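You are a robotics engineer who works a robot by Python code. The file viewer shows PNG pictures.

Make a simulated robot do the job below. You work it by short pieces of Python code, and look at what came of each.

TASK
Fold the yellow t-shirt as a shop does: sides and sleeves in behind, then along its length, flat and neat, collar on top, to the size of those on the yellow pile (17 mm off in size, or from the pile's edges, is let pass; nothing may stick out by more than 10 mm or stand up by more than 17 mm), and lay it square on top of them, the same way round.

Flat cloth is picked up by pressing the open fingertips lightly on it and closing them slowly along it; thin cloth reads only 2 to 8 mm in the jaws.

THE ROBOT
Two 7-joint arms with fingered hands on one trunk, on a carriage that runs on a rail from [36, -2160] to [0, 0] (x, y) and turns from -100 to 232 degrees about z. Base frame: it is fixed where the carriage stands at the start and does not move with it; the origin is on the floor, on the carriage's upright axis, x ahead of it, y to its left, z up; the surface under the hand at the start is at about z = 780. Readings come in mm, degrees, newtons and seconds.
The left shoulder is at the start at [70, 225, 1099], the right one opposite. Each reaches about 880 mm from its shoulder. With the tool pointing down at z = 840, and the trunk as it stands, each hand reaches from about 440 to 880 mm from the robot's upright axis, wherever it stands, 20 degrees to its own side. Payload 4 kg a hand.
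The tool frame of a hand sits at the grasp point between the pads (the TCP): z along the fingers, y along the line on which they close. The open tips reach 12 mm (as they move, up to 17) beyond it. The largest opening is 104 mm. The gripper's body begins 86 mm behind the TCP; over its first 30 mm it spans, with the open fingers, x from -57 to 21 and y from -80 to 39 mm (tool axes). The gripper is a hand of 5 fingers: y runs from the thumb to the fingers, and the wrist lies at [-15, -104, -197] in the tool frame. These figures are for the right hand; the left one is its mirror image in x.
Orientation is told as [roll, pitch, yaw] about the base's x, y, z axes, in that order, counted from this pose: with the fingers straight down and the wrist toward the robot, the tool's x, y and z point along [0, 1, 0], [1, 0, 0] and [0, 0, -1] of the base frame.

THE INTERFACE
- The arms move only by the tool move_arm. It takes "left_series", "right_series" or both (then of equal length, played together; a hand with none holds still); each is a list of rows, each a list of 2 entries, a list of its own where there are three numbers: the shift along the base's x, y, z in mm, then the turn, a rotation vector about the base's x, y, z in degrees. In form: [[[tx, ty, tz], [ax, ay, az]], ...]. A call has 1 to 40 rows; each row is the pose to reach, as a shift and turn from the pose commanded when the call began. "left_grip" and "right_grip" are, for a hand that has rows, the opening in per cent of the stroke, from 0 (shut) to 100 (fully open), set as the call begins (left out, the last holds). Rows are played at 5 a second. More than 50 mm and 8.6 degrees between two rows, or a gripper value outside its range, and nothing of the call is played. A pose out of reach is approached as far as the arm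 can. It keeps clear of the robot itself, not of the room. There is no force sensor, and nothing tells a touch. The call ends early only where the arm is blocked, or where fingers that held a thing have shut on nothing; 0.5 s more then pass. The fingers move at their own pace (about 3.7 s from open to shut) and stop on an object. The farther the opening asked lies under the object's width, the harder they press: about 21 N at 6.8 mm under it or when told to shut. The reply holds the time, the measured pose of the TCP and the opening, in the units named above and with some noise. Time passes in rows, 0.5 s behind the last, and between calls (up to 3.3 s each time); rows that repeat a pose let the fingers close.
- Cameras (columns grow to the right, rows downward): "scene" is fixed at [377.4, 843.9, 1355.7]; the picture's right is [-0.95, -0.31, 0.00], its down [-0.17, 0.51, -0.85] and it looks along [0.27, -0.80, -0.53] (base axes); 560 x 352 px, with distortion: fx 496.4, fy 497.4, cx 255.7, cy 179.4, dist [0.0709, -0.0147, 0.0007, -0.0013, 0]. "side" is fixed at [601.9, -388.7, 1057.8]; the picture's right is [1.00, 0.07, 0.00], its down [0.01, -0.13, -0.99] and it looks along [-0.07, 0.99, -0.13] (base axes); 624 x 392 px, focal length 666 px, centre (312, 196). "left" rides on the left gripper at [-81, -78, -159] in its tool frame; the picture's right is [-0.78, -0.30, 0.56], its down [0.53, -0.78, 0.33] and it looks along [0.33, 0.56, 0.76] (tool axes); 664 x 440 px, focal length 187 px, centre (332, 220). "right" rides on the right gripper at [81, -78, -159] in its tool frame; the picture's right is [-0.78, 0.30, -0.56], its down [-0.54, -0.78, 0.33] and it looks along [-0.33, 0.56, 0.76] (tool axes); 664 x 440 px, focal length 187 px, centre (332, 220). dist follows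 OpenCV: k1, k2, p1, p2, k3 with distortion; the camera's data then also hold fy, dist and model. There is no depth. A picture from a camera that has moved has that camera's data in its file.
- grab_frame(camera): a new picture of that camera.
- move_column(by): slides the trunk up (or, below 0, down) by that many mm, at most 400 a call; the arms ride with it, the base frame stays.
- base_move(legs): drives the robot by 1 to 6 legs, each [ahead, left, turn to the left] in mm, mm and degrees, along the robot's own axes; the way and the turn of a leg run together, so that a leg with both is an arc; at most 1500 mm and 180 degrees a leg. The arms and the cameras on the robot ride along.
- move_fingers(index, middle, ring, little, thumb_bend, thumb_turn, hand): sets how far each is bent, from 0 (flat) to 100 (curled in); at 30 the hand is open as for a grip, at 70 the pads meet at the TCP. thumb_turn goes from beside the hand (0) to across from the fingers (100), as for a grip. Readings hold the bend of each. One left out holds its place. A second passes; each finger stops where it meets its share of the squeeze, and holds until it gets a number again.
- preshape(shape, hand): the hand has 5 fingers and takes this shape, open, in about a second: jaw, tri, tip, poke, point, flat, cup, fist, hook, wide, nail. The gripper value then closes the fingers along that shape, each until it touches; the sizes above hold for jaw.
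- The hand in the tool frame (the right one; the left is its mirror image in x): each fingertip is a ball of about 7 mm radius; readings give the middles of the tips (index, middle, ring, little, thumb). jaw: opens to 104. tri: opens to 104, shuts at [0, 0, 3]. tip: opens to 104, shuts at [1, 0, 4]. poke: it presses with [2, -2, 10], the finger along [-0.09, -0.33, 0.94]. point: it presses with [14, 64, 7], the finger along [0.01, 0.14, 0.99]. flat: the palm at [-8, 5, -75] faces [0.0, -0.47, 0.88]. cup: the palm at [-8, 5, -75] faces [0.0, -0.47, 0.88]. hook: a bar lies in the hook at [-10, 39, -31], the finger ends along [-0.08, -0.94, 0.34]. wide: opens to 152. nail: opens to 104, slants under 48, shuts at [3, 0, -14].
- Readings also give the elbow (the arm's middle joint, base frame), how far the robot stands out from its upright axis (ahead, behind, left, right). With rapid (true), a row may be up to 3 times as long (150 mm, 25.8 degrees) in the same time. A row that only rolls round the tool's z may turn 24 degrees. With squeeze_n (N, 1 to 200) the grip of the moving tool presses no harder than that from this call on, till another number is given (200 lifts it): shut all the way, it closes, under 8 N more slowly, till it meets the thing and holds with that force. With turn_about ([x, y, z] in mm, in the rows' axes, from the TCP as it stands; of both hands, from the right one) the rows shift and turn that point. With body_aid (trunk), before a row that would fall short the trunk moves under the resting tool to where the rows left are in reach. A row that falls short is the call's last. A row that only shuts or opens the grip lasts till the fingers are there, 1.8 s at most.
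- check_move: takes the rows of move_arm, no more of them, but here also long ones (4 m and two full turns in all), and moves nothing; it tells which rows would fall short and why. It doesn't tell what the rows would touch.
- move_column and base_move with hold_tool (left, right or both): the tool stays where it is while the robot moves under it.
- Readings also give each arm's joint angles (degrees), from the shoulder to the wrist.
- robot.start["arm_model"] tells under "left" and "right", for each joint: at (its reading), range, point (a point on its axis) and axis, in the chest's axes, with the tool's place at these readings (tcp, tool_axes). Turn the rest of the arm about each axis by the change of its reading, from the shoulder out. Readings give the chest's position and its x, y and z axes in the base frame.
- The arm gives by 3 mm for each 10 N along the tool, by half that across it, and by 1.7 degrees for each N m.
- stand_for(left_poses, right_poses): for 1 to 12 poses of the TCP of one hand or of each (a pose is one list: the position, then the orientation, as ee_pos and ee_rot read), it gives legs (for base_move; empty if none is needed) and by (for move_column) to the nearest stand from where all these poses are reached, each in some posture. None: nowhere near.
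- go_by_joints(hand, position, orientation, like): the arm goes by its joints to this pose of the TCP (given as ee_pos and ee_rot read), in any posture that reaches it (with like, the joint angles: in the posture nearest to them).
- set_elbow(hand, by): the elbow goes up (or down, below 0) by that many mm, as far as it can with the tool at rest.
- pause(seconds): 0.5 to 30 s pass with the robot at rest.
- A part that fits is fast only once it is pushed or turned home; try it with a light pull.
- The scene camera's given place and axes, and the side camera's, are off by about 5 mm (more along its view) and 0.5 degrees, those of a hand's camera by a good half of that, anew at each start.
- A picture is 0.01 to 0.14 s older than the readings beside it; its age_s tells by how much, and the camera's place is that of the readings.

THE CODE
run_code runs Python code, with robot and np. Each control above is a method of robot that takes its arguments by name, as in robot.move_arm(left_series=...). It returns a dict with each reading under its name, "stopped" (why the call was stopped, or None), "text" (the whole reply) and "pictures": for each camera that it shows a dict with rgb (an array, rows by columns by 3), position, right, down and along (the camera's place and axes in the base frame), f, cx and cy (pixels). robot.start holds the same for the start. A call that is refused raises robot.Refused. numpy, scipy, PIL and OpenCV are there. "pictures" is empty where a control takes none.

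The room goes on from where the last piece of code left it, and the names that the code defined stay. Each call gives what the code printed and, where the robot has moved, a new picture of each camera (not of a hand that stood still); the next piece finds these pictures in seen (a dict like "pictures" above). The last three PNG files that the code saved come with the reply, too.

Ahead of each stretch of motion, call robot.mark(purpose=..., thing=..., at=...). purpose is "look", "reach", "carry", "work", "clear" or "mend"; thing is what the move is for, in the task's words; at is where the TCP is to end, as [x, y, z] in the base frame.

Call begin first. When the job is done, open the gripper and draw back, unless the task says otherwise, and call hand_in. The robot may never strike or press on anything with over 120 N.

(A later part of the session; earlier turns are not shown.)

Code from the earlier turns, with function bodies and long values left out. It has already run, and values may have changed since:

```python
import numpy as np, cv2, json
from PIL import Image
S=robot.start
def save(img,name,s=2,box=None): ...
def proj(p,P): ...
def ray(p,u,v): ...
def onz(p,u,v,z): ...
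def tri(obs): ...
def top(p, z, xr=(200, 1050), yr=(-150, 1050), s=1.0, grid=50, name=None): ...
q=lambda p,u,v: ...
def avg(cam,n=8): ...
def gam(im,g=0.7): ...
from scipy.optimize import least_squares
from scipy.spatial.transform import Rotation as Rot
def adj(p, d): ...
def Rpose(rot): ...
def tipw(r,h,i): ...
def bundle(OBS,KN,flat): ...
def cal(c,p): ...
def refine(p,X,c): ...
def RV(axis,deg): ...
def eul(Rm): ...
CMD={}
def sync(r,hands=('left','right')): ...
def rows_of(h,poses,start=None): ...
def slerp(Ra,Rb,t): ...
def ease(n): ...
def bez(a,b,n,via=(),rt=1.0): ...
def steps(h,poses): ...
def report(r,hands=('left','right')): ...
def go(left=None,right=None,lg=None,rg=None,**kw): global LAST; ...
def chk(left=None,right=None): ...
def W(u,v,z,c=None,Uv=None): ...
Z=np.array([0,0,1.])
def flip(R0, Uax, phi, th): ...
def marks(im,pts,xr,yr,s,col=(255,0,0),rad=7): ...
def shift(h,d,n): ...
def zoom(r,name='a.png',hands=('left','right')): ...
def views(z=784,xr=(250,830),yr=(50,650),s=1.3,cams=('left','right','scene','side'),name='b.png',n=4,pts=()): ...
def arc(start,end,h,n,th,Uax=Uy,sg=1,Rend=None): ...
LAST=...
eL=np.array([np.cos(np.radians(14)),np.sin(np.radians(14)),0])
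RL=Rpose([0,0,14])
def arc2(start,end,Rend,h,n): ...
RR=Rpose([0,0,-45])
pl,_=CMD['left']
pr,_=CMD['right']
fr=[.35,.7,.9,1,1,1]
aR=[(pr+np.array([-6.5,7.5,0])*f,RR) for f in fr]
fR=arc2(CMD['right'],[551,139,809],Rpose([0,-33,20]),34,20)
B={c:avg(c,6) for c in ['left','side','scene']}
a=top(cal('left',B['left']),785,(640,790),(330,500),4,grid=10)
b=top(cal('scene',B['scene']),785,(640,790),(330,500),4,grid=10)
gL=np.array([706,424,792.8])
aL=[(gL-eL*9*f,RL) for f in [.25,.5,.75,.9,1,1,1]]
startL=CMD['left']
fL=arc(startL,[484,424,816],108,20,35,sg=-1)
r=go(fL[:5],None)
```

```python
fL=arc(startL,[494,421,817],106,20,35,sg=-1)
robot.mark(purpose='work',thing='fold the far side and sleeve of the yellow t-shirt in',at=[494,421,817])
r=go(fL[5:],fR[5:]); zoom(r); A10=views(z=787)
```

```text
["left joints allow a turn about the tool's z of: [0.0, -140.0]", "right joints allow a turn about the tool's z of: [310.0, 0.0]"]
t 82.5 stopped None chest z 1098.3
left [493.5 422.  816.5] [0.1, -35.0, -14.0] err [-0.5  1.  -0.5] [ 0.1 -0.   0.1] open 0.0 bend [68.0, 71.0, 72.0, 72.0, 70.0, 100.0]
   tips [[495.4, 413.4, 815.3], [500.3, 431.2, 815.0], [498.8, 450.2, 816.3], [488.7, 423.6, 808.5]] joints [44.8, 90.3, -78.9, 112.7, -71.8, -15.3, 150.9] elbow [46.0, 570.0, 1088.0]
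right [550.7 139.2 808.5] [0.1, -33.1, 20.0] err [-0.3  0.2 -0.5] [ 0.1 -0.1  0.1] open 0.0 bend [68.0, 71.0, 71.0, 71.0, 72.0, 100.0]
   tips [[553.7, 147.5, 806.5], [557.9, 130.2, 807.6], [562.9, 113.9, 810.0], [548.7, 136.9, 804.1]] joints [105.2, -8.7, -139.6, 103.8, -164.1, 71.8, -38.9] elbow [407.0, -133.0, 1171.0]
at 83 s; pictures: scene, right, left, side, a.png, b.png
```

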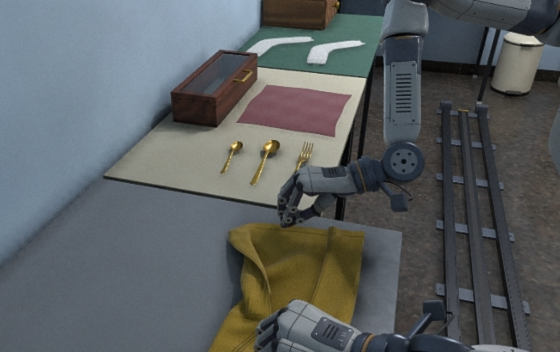

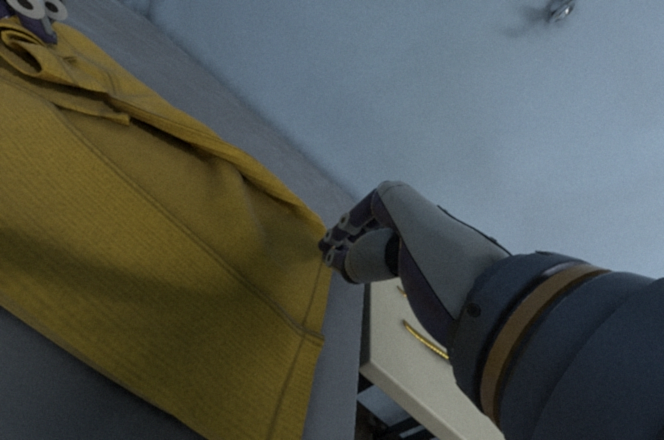

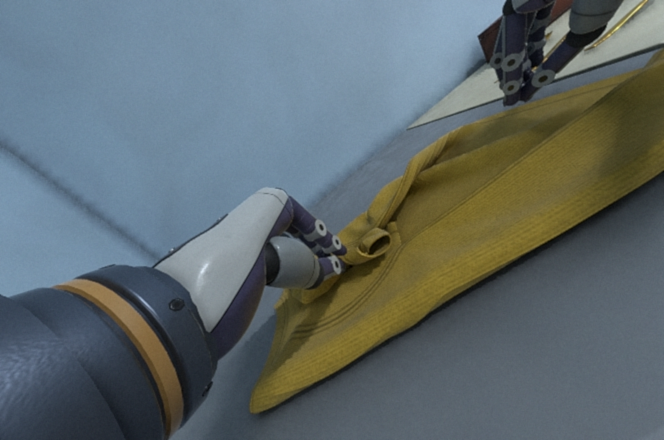

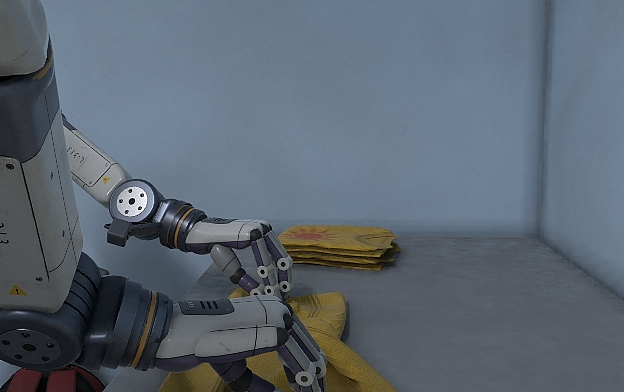

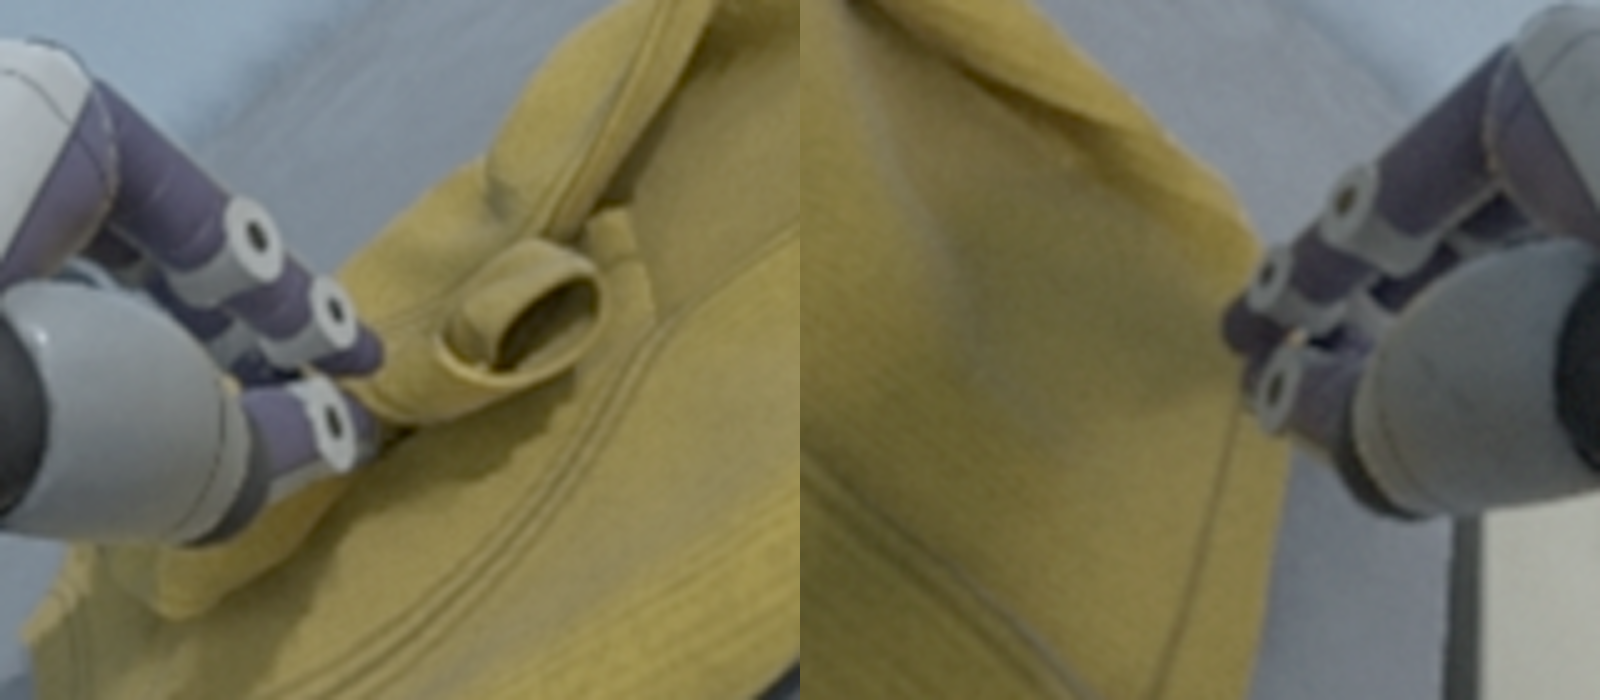

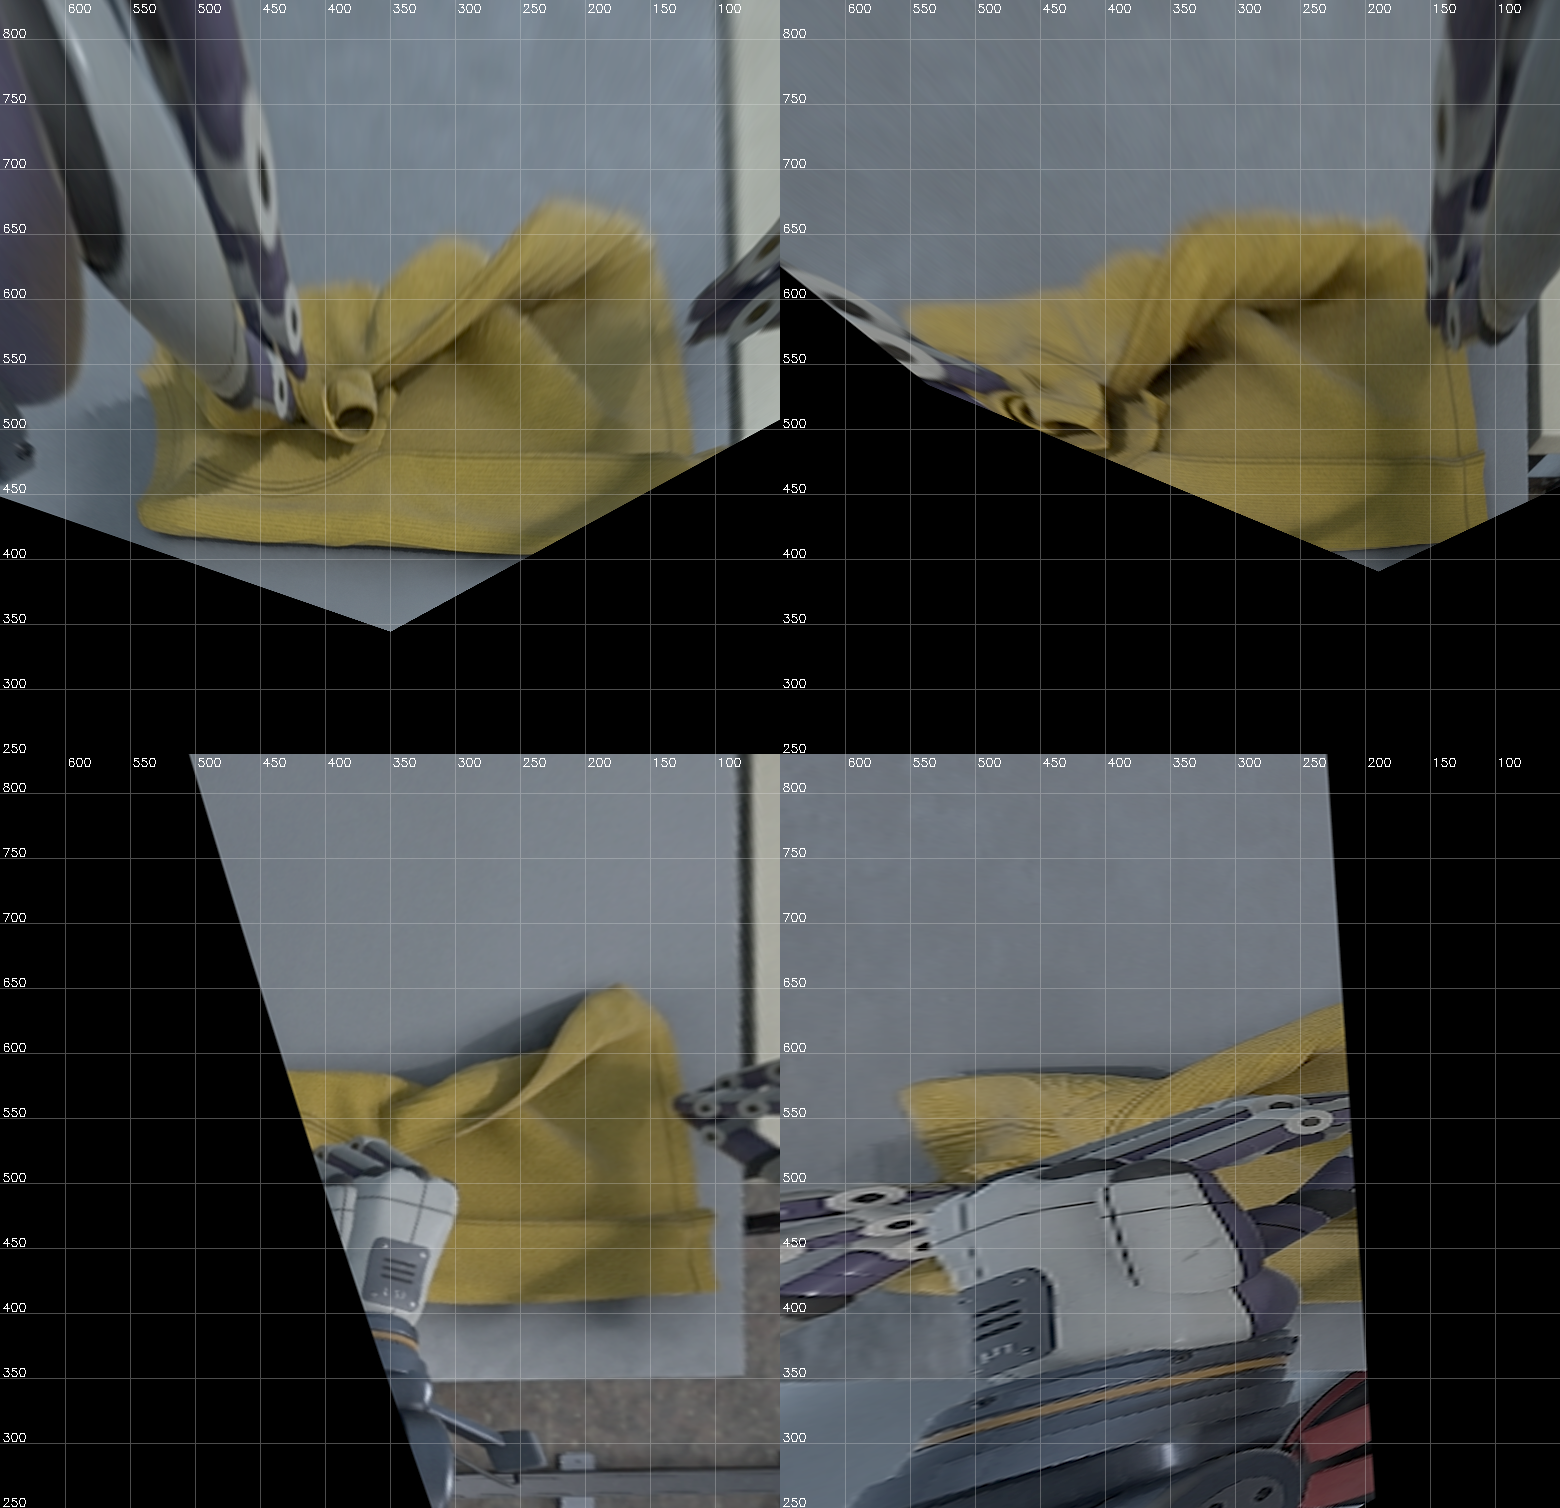

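```python
save(gam(A10['scene']['rgb']),'a.png',8,(200,195,375,352))
save(gam(A10['right']['rgb']),'b.png',4.5,(0,0,360,300))
save(gam(A10['left']['rgb']),'c.png',6,(310,70,560,290))
```

```text
at 83 s; pictures: a.png, b.png, c.png
```

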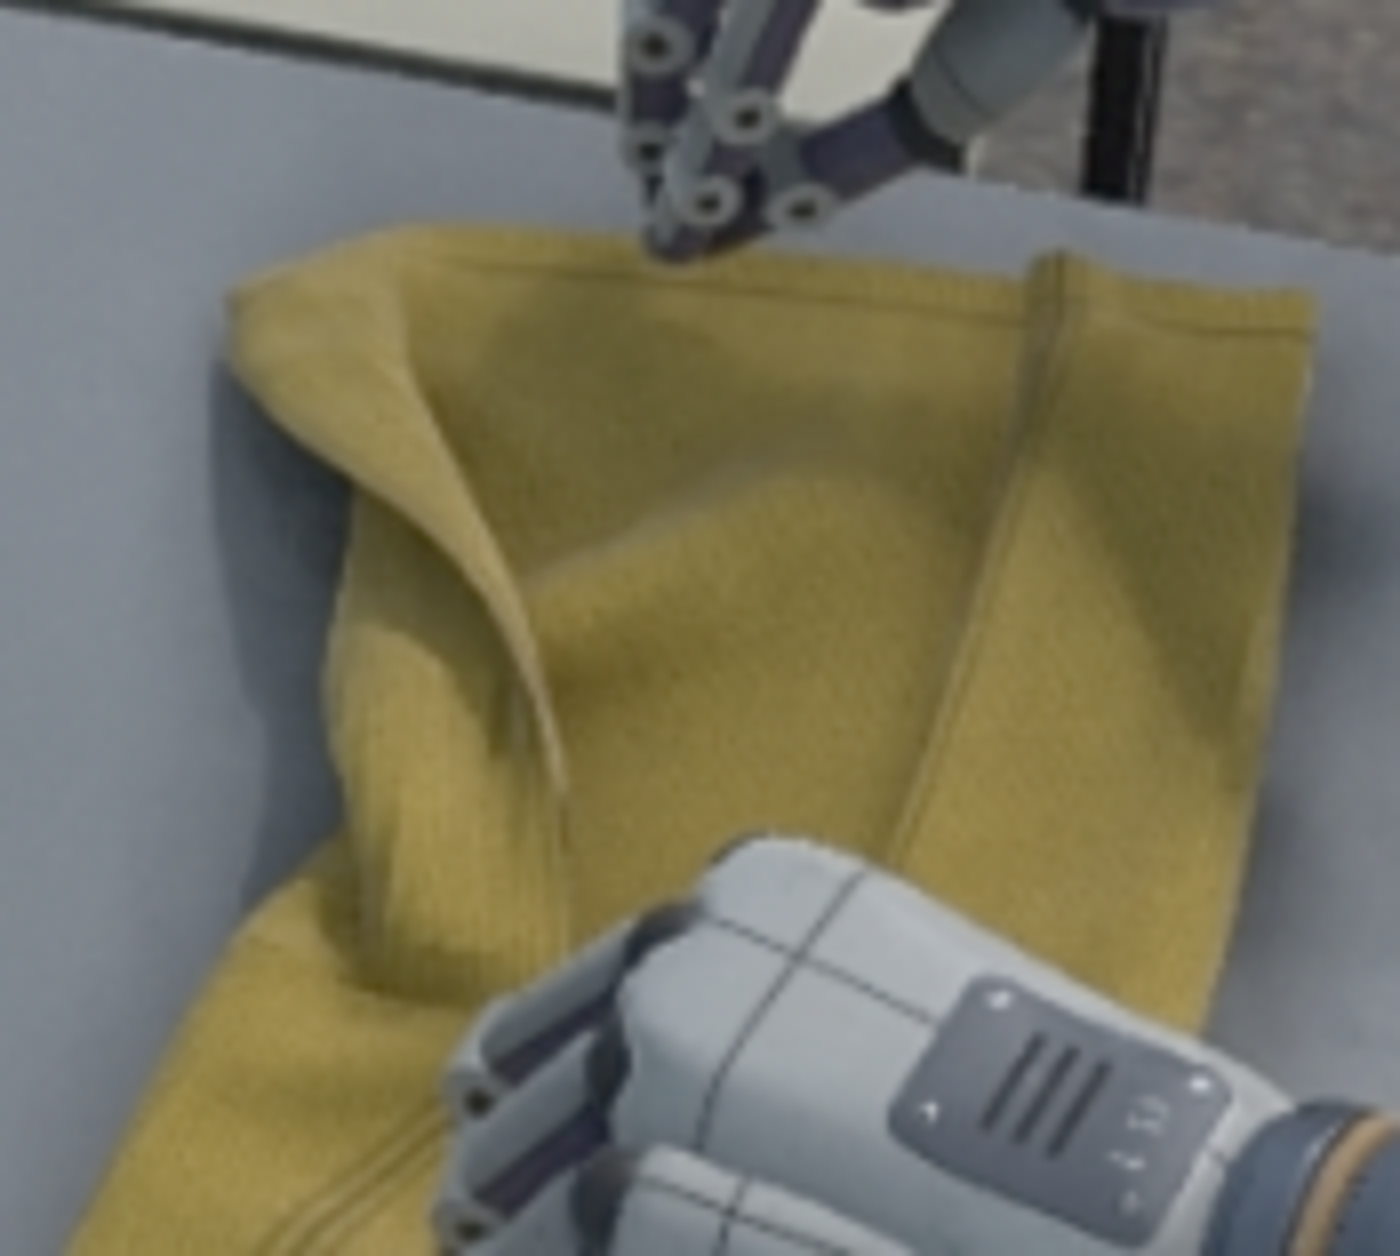

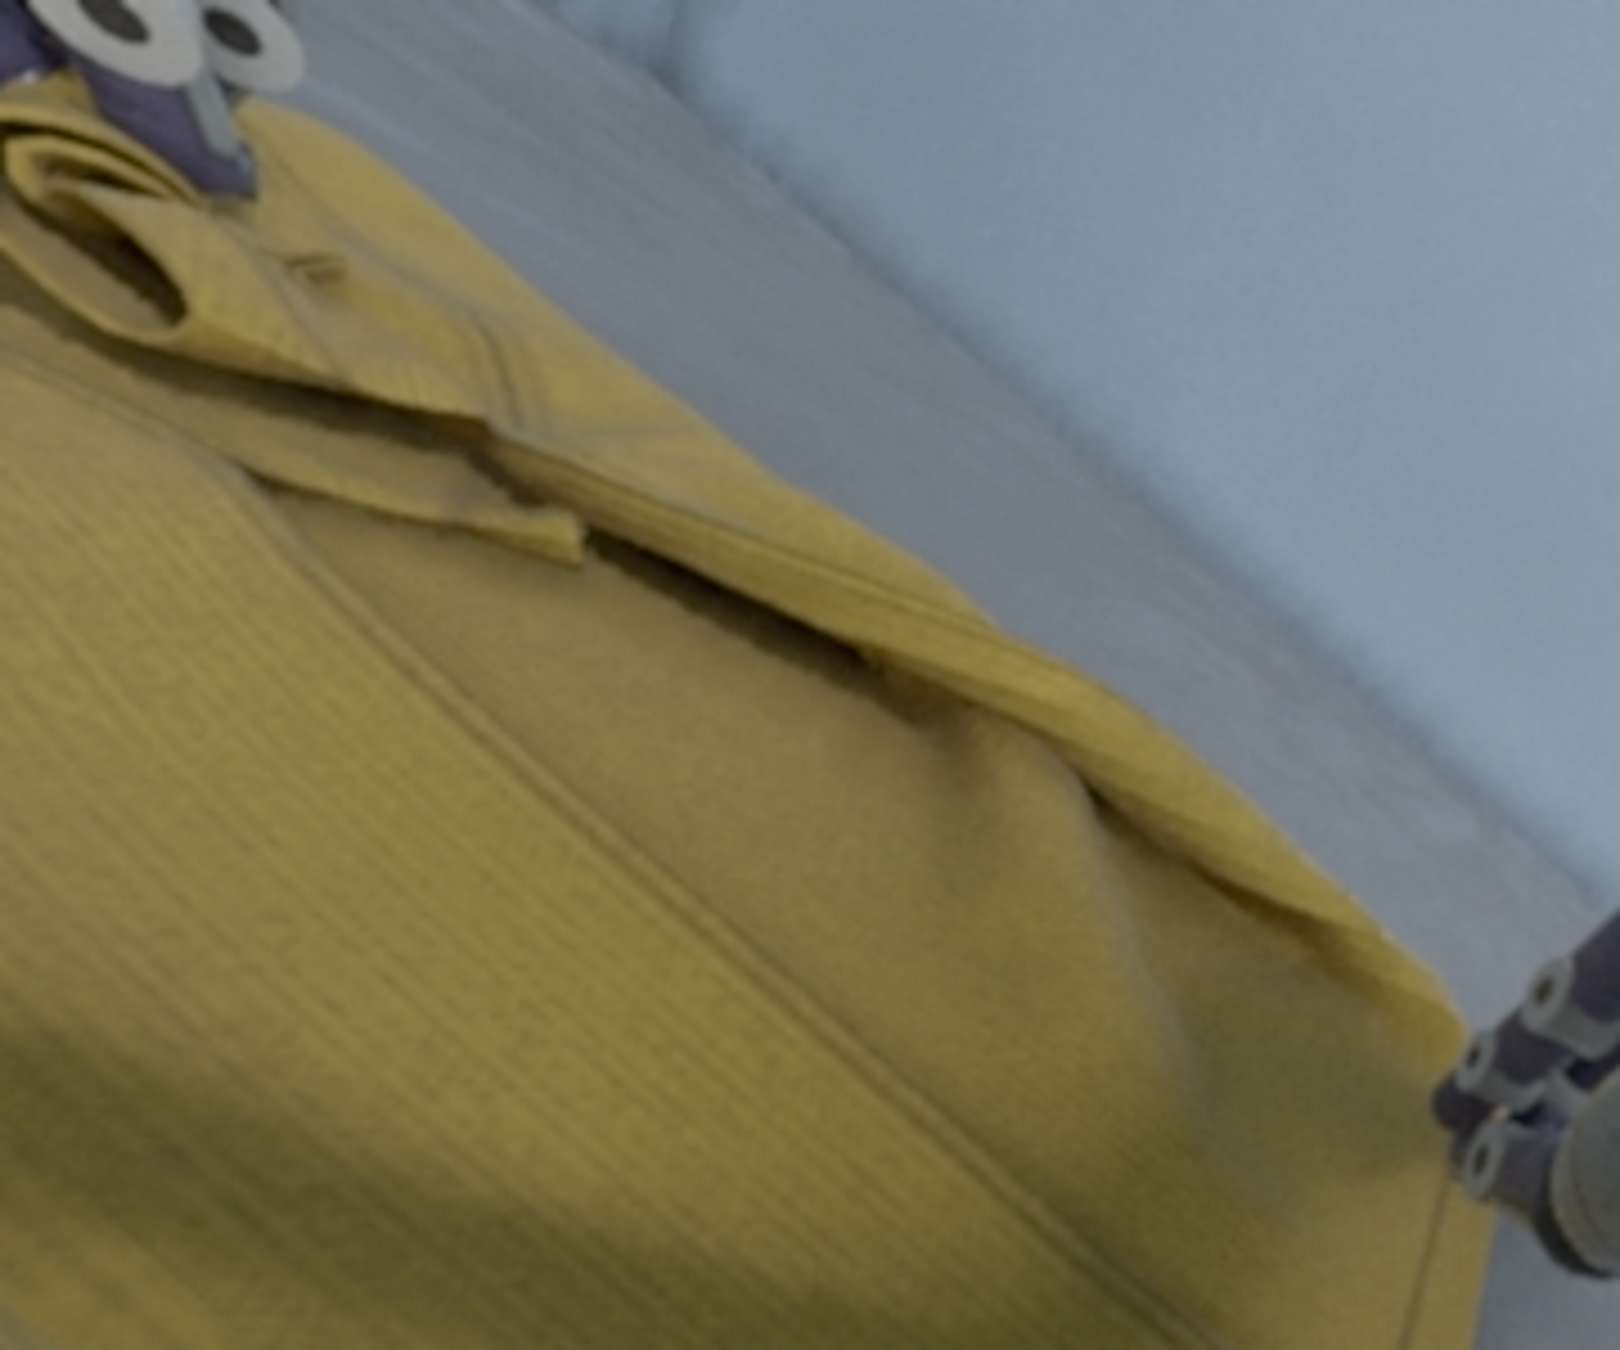

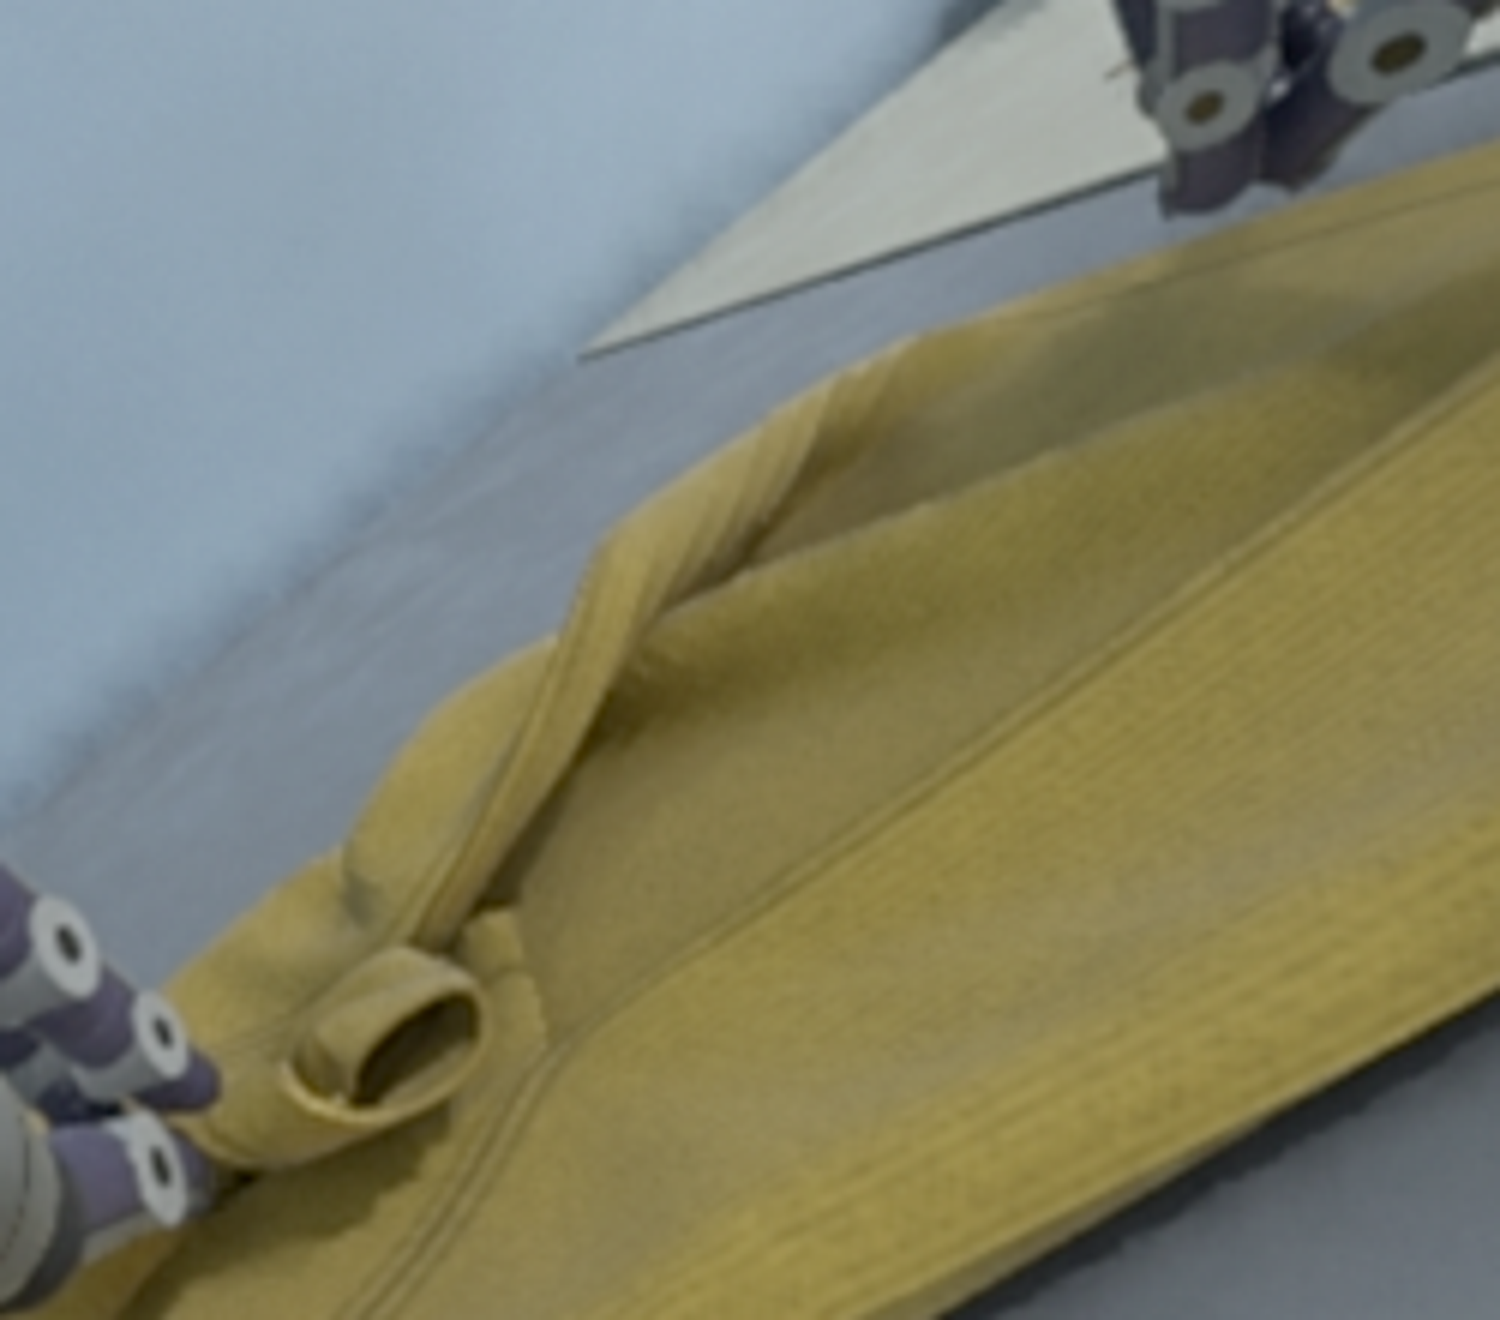

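```python
robot.mark(purpose='mend',thing='far hem corner of the yellow t-shirt, slipped from the pinch',at=[622,165,795])
aR=bez(CMD['right'],(np.array([618,160,852.]),Rpose([0,0,0])),10,via=[[555,140,860]])
print(steps('right',aR)); c=chk(None,aR)
r=go(None,aR,rg=45)
A11=views(z=787,xr=(380,720),yr=(70,450),s=2.1)
save(gam(A11['right']['rgb']),'a.png',4.5,(60,60,400,330))
save(gam(A11['scene']['rgb']),'c.png',8,(200,195,375,352))
```

```text
(np.float64(11.4), np.float64(4.8))
every row is in reach
right fingertips at the last pose, as now bent (base frame): [[622.0, 167.0, 847.0], [621.0, 149.0, 848.0], [621.0, 132.0, 852.0], [624.0, 117.0, 864.0], [614.0, 159.0, 850.0]]
["right joints allow a turn about the tool's z of: [40.0, -50.0]"]
t 85.5 stopped None chest z 1097.8
right [617.7 160.3 852.3] [-0.1, 0.2, 0.0] err [-0.3  0.3  0.3] [-0.1  0.2  0. ] open 45.5 bend [52.0, 52.0, 52.0, 52.0, 52.0, 100.0]
   tips [[647.3, 166.1, 847.8], [647.8, 149.6, 847.8], [649.2, 132.2, 852.0], [587.1, 161.1, 849.3]] joints [94.3, -4.2, -105.2, 69.5, -118.2, 71.3, -93.4] elbow [419.0, -153.0, 1118.0]
at 85 s; pictures: scene, right, side, b.png, a.png, c.png
```

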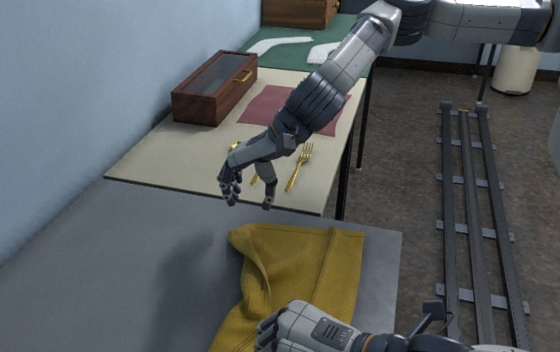

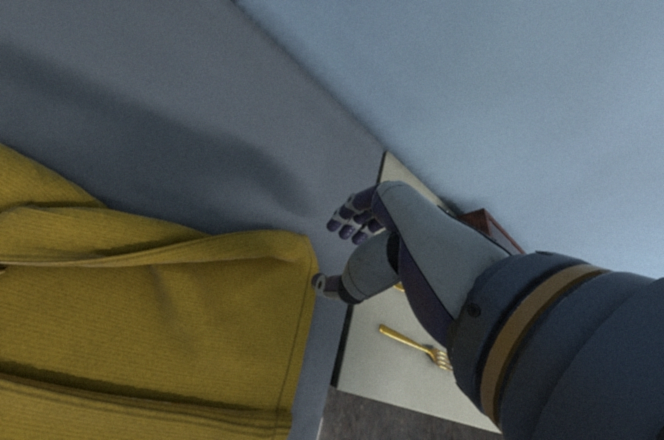

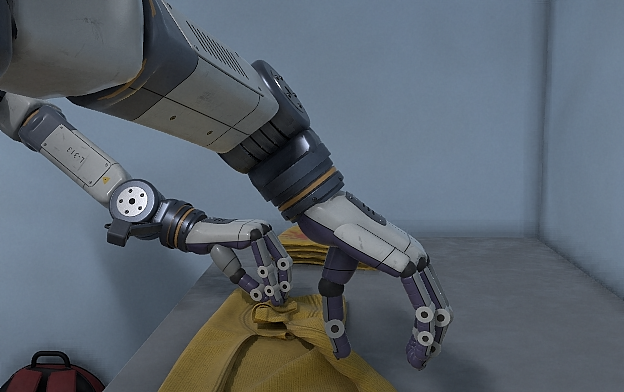

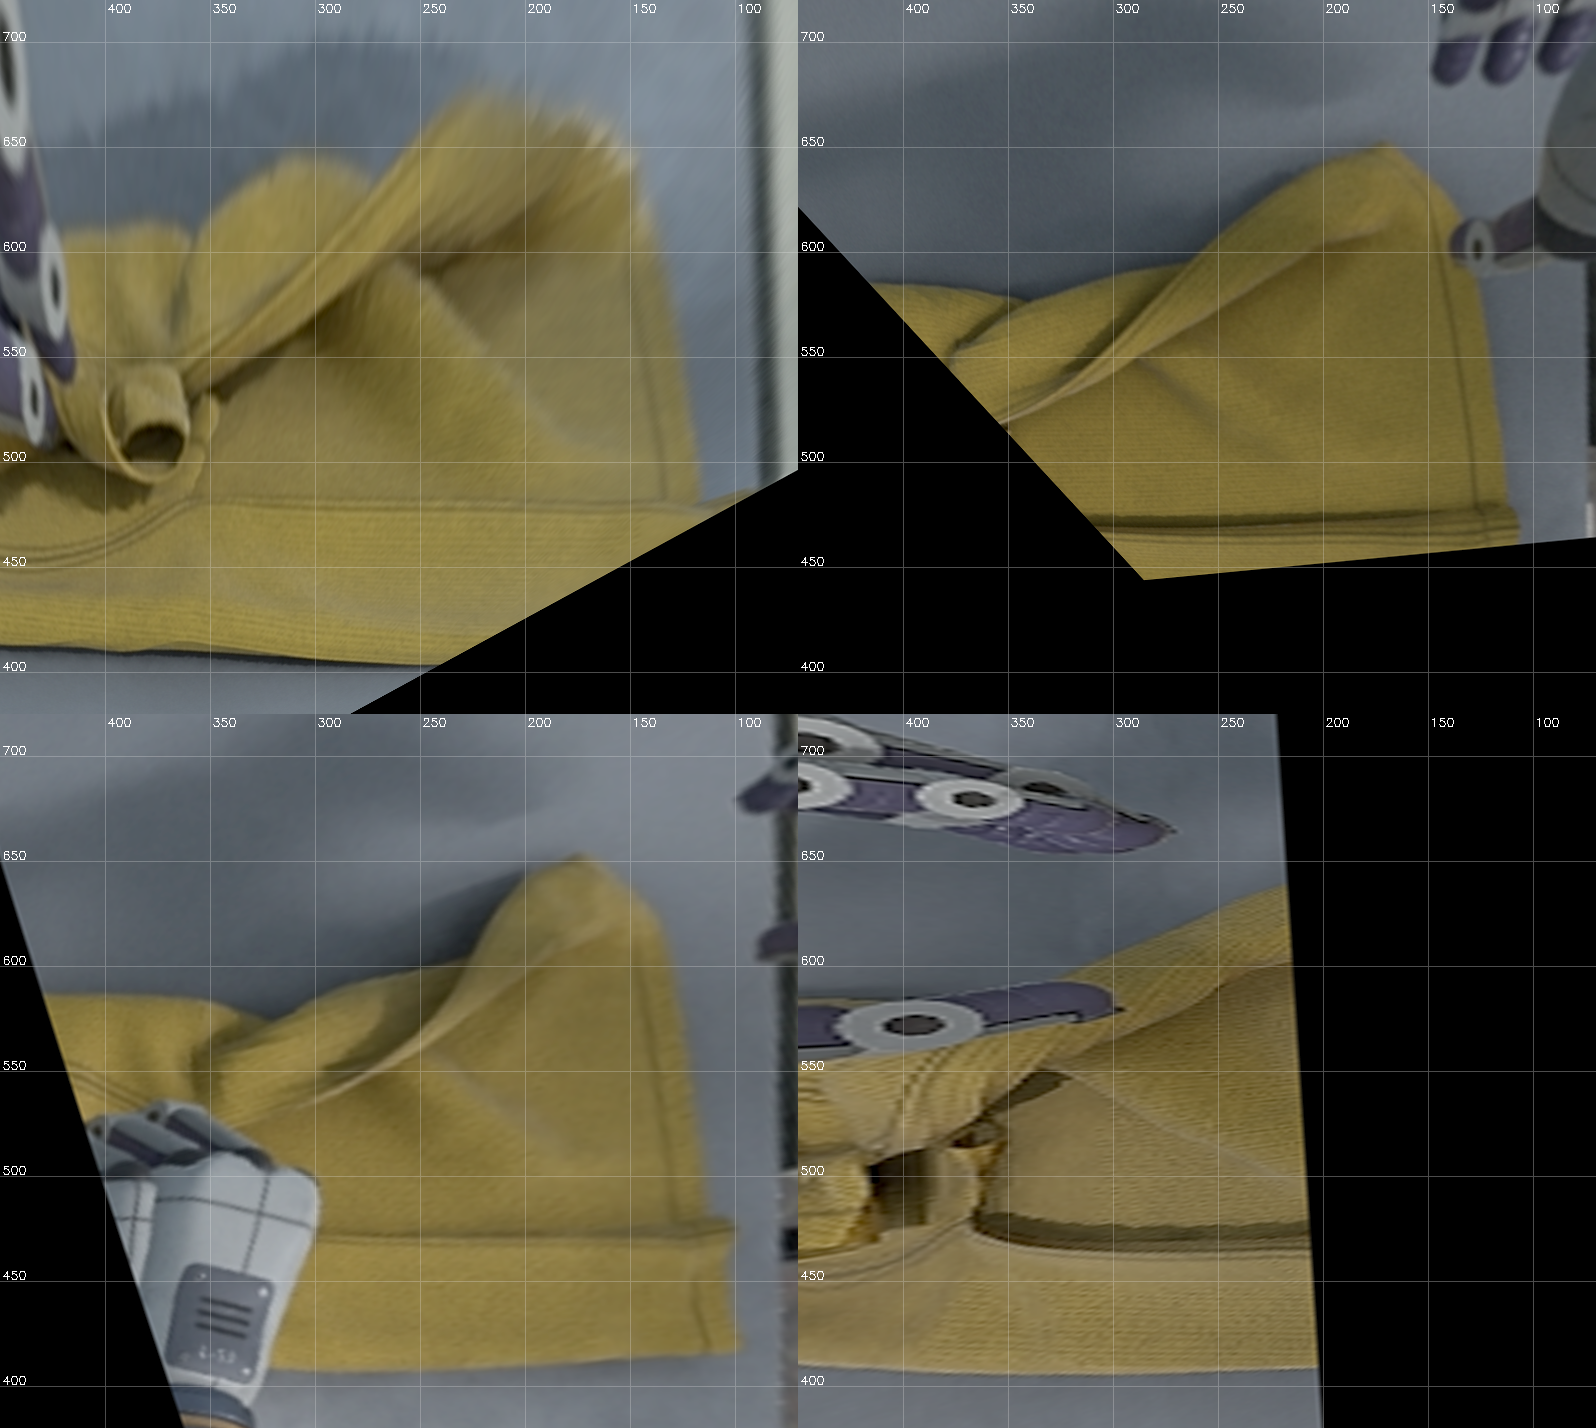

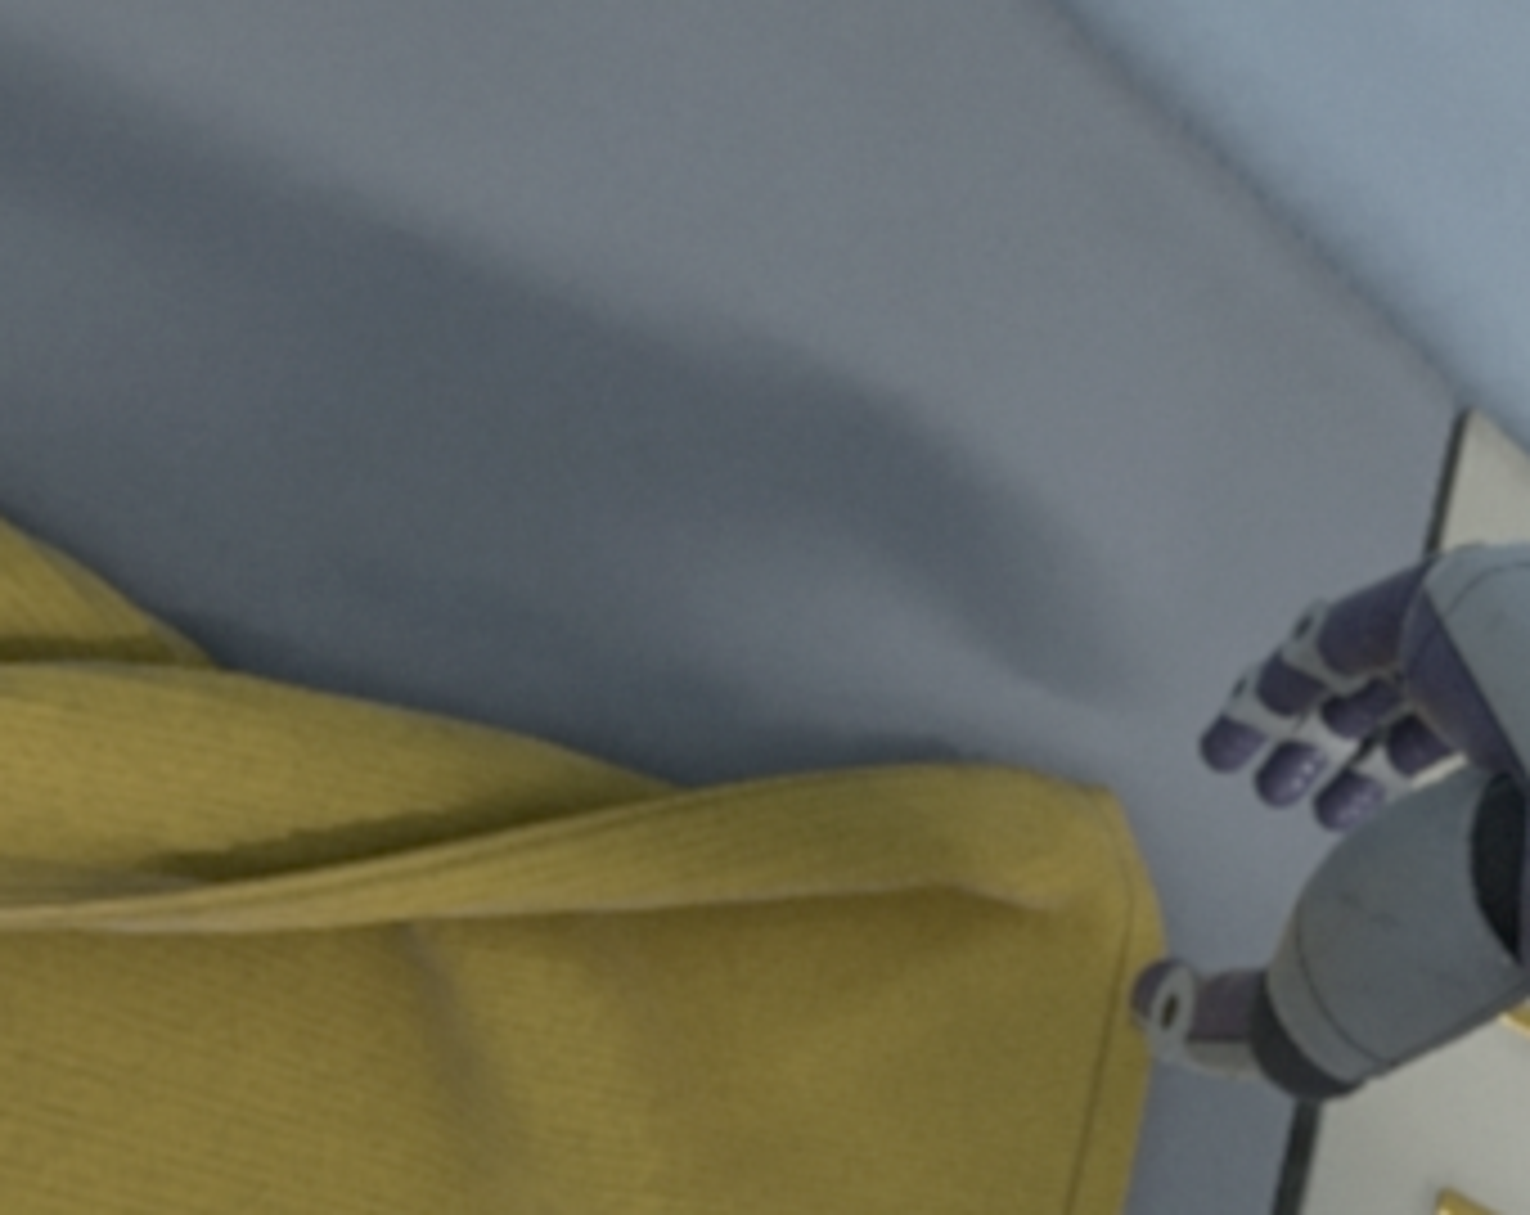

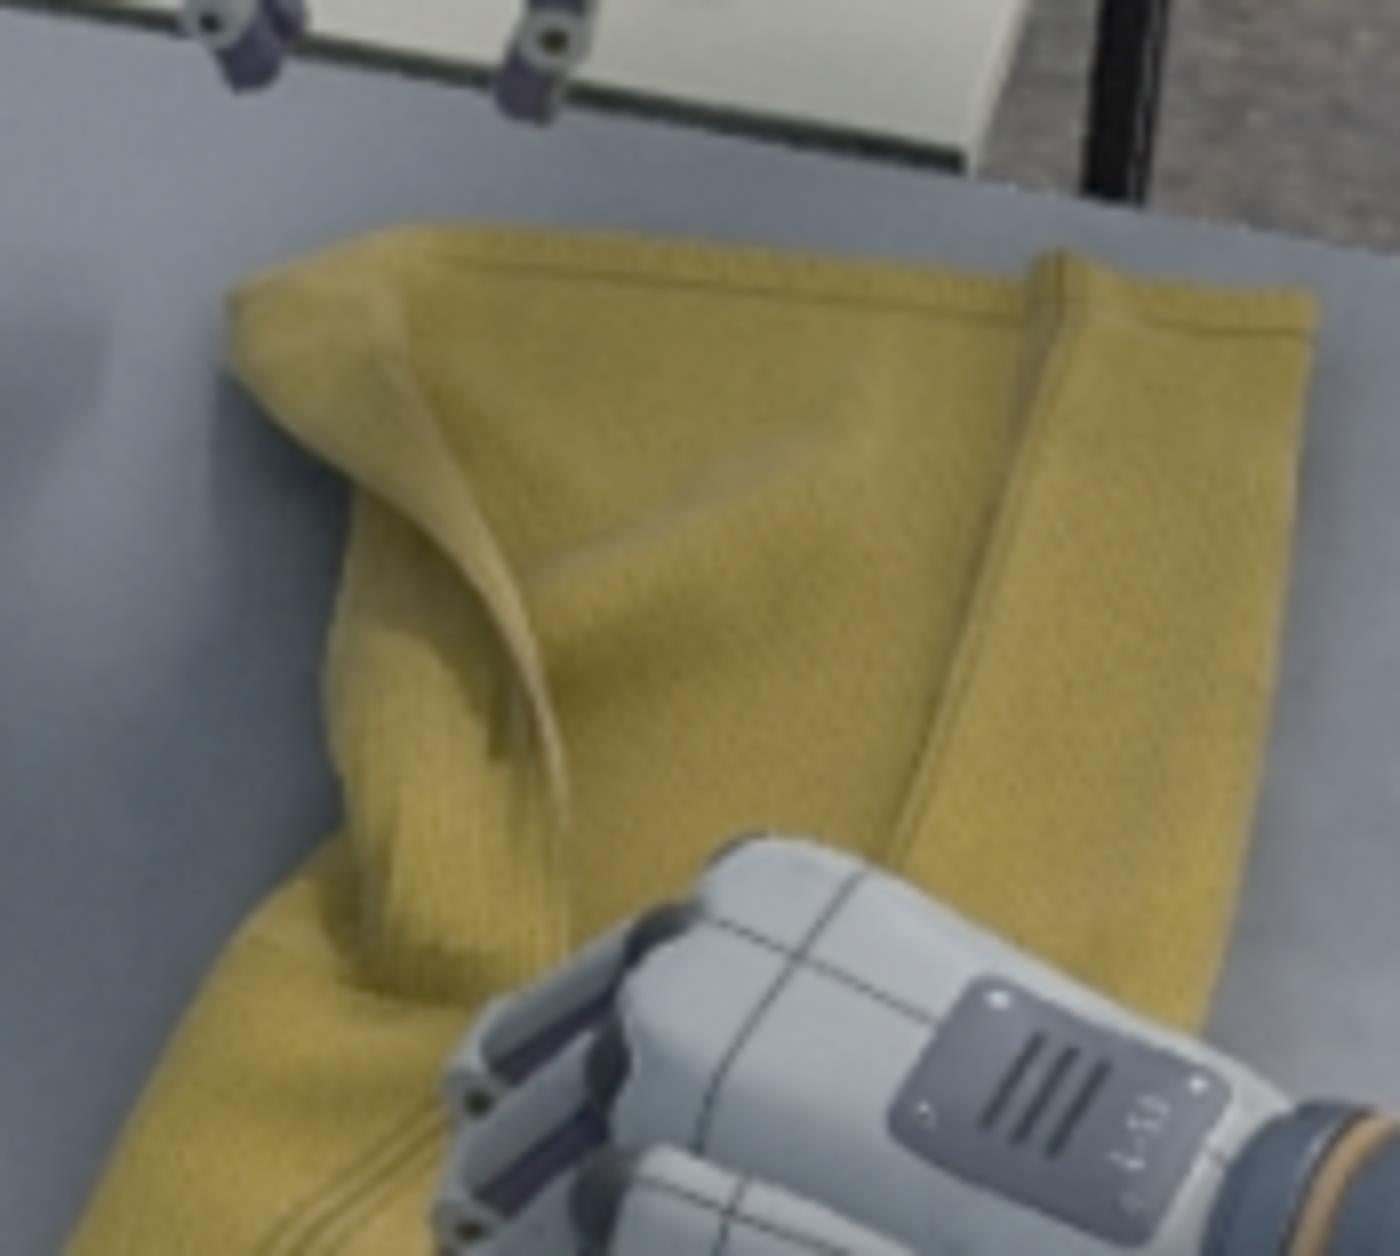

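```python
AM=S['arm_model']
def fk(h,q):
    m=AM[h]; T=np.eye(4); pts=[];axs=[]
    for i in range(7):
        p=np.array(m['point'][i]); a=np.array(m['axis'][i]); a=a/np.linalg.norm(a)
        pts.append(T[:3,:3]@p+T[:3,3]); axs.append(T[:3,:3]@a)
        Rm=Rot.from_rotvec(a*np.radians(q[i]-m['at'][i])).as_matrix(); Ti=np.eye(4); Ti[:3,:3]=Rm; Ti[:3,3]=p-Rm@p; T=T@Ti
    Rt=np.array(m['tool_axes']).T; u,_,v=np.linalg.svd(Rt); Rt=u@v
    return T[:3,:3]@np.array(m['tcp'])+T[:3,3],T[:3,:3]@Rt,np.array(pts),np.array(axs)
def tochest(pose,head,cz):
    Rz=RV([0,0,1],-head); return Rz@(pose[0]-[0,0,cz]),Rz@pose[1]
def ik(h,pose,head,cz,q0,elbz=None,w0=0.01):
    p,Rm=tochest(pose,head,cz); rg=np.array(AM[h]['range']); q0=np.clip(q0,rg[:,0]+1e-3,rg[:,1]-1e-3)
    def res(q):
        a,b,pts,_=fk(h,q)
        r=np.r_[a-p,3*Rot.from_matrix(b@Rm.T).as_rotvec(degrees=True),w0*(q-q0)]
        if elbz is not None: r=np.r_[r,0.02*(pts[3][2]+cz-elbz)]
        return r
    s=least_squares(res,q0,bounds=(rg[:,0],rg[:,1]),max_nfev=60)
    a,b,pts,_=fk(h,s.x)
    return s.x,np.linalg.norm(s.fun[:6]),RV([0,0,1],head)@pts[3]+[0,0,cz]
for h in('left','right'):
    a,b,pts,_=fk(h,LAST[h+'_joint angles']); print(RV([0,0,1],4)@a+[0,0,LAST['chest position'][2]],LAST[h+'_ee_pos'])
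def show(h,pose,head,cz=1099,seeds=None,els=(850,1000,1150)):
    q=np.array(LAST[h+'_joint angles']); f=q.copy(); f[4]+=180*(-np.sign(q[4])); f[5]*=-1; f[6]+=180*(-np.sign(q[6]))
    for nm,s in (seeds or [('same',q),('flip',f)]):
        for e in els:
            x,err,el=ik(h,pose,head,cz,s,e); print('  ',nm,e,x.round().astype(int),'err',round(err,1),'elbow',el.round().astype(int))
Ry=lambda d:RV([0,1,0],d)
for nm,pose in dict(pick90=(np.array([630,190,793.]),Rpose([0,0,90])),end90=(np.array([535,135,808.]),Ry(-50)@Rpose([0,0,90])),
                    pick_m16=(np.array([615,181,793.]),Rpose([0,0,-16])),end0=(np.array([552,150,808.]),Rpose([0,-35,5]))).items():
    print(nm); show('right',pose,4)
```

```text
[493.35038599 421.43490102 817.09875732] [493.6, 421.2, 816.8]
[617.16918999 161.62269671 851.97019688] [617.7, 160.3, 852.3]
pick90
   same 850 [  97  -12 -147   44 -164  -39  -85] err 22.3 elbow [ 409 -117 1124]
   same 1000 [  97  -12 -147   44 -164  -39  -85] err 22.3 elbow [ 409 -117 1124]
   same 1150 [  97  -12 -147   44 -164  -39  -85] err 22.3 elbow [ 409 -117 1125]
   flip 850 [ 64 -19 -23  31  44 -76 -60] err 0.2 elbow [371 -81 975]
   flip 1000 [ 72 -11 -64  31  85 -65 -55] err 0.0 elbow [ 396 -117 1006]
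   flip 1150 [  90  -13 -132   31  164  -50  -67] err 0.1 elbow [ 406 -105 1088]
end90
   same 850 [  71   18  -96  107 -164   53 -172] err 4.4 elbow [ 401 -287  991]
   same 1000 [  71   18  -96  107 -164   53 -172] err 4.4 elbow [ 402 -287  991]
   same 1150 [  72   18  -96  107 -164   53 -171] err 4.4 elbow [ 403 -286  994]
   flip 850 [ 44  15 -67 107  12 -59 -23] err 0.0 elbow [ 326 -272  863]
   flip 1000 [  74   18 -100  107   13  -52   14] err 0.0 elbow [ 407 -284 1006]
   flip 1150 [ 101    6 -129  107    8  -46   54] err 0.0 elbow [ 422 -215 1151]
pick_m16
   same 850 [  64  -15  -68   55 -164   91 -100] err 0.1 elbow [371 -92 964]
   same 1000 [  73  -13  -84   55 -146   87  -91] err 0.0 elbow [ 391 -102 1006]
   same 1150 [ 100  -22 -134   55  -93   62  -76] err 0.0 elbow [ 382  -57 1141]
   flip 850 [ 52 -23 -44  55 -12 -92  66] err 0.1 elbow [326 -57 920]
   flip 1000 [ 73 -13 -84  55  34 -87  89] err 0.0 elbow [ 391 -102 1006]
   flip 1150 [ 100  -22 -134   55   87  -62  104] err 0.0 elbow [ 382  -57 1141]
end0
   same 850 [  88   -5 -122   96 -164   91  -57] err 0.2 elbow [ 418 -148 1078]
   same 1000 [  88   -5 -122   96 -164   91  -57] err 0.1 elbow [ 418 -148 1078]
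   same 1150 [ 101  -15 -135   96 -150   84  -41] err 0.0 elbow [ 398  -94 1146]
   flip 850 [ 45   2 -77  96 -26 -86  77] err 0.0 elbow [ 327 -198  860]
   flip 1000 [  75    1 -108   96    2  -93  108] err 0.0 elbow [ 410 -184 1003]
   flip 1150 [ 101  -15 -135   96   30  -84  139] err 0.0 elbow [ 399  -94 1146]
at 85 s; pictures: none, as the robot has not moved
```

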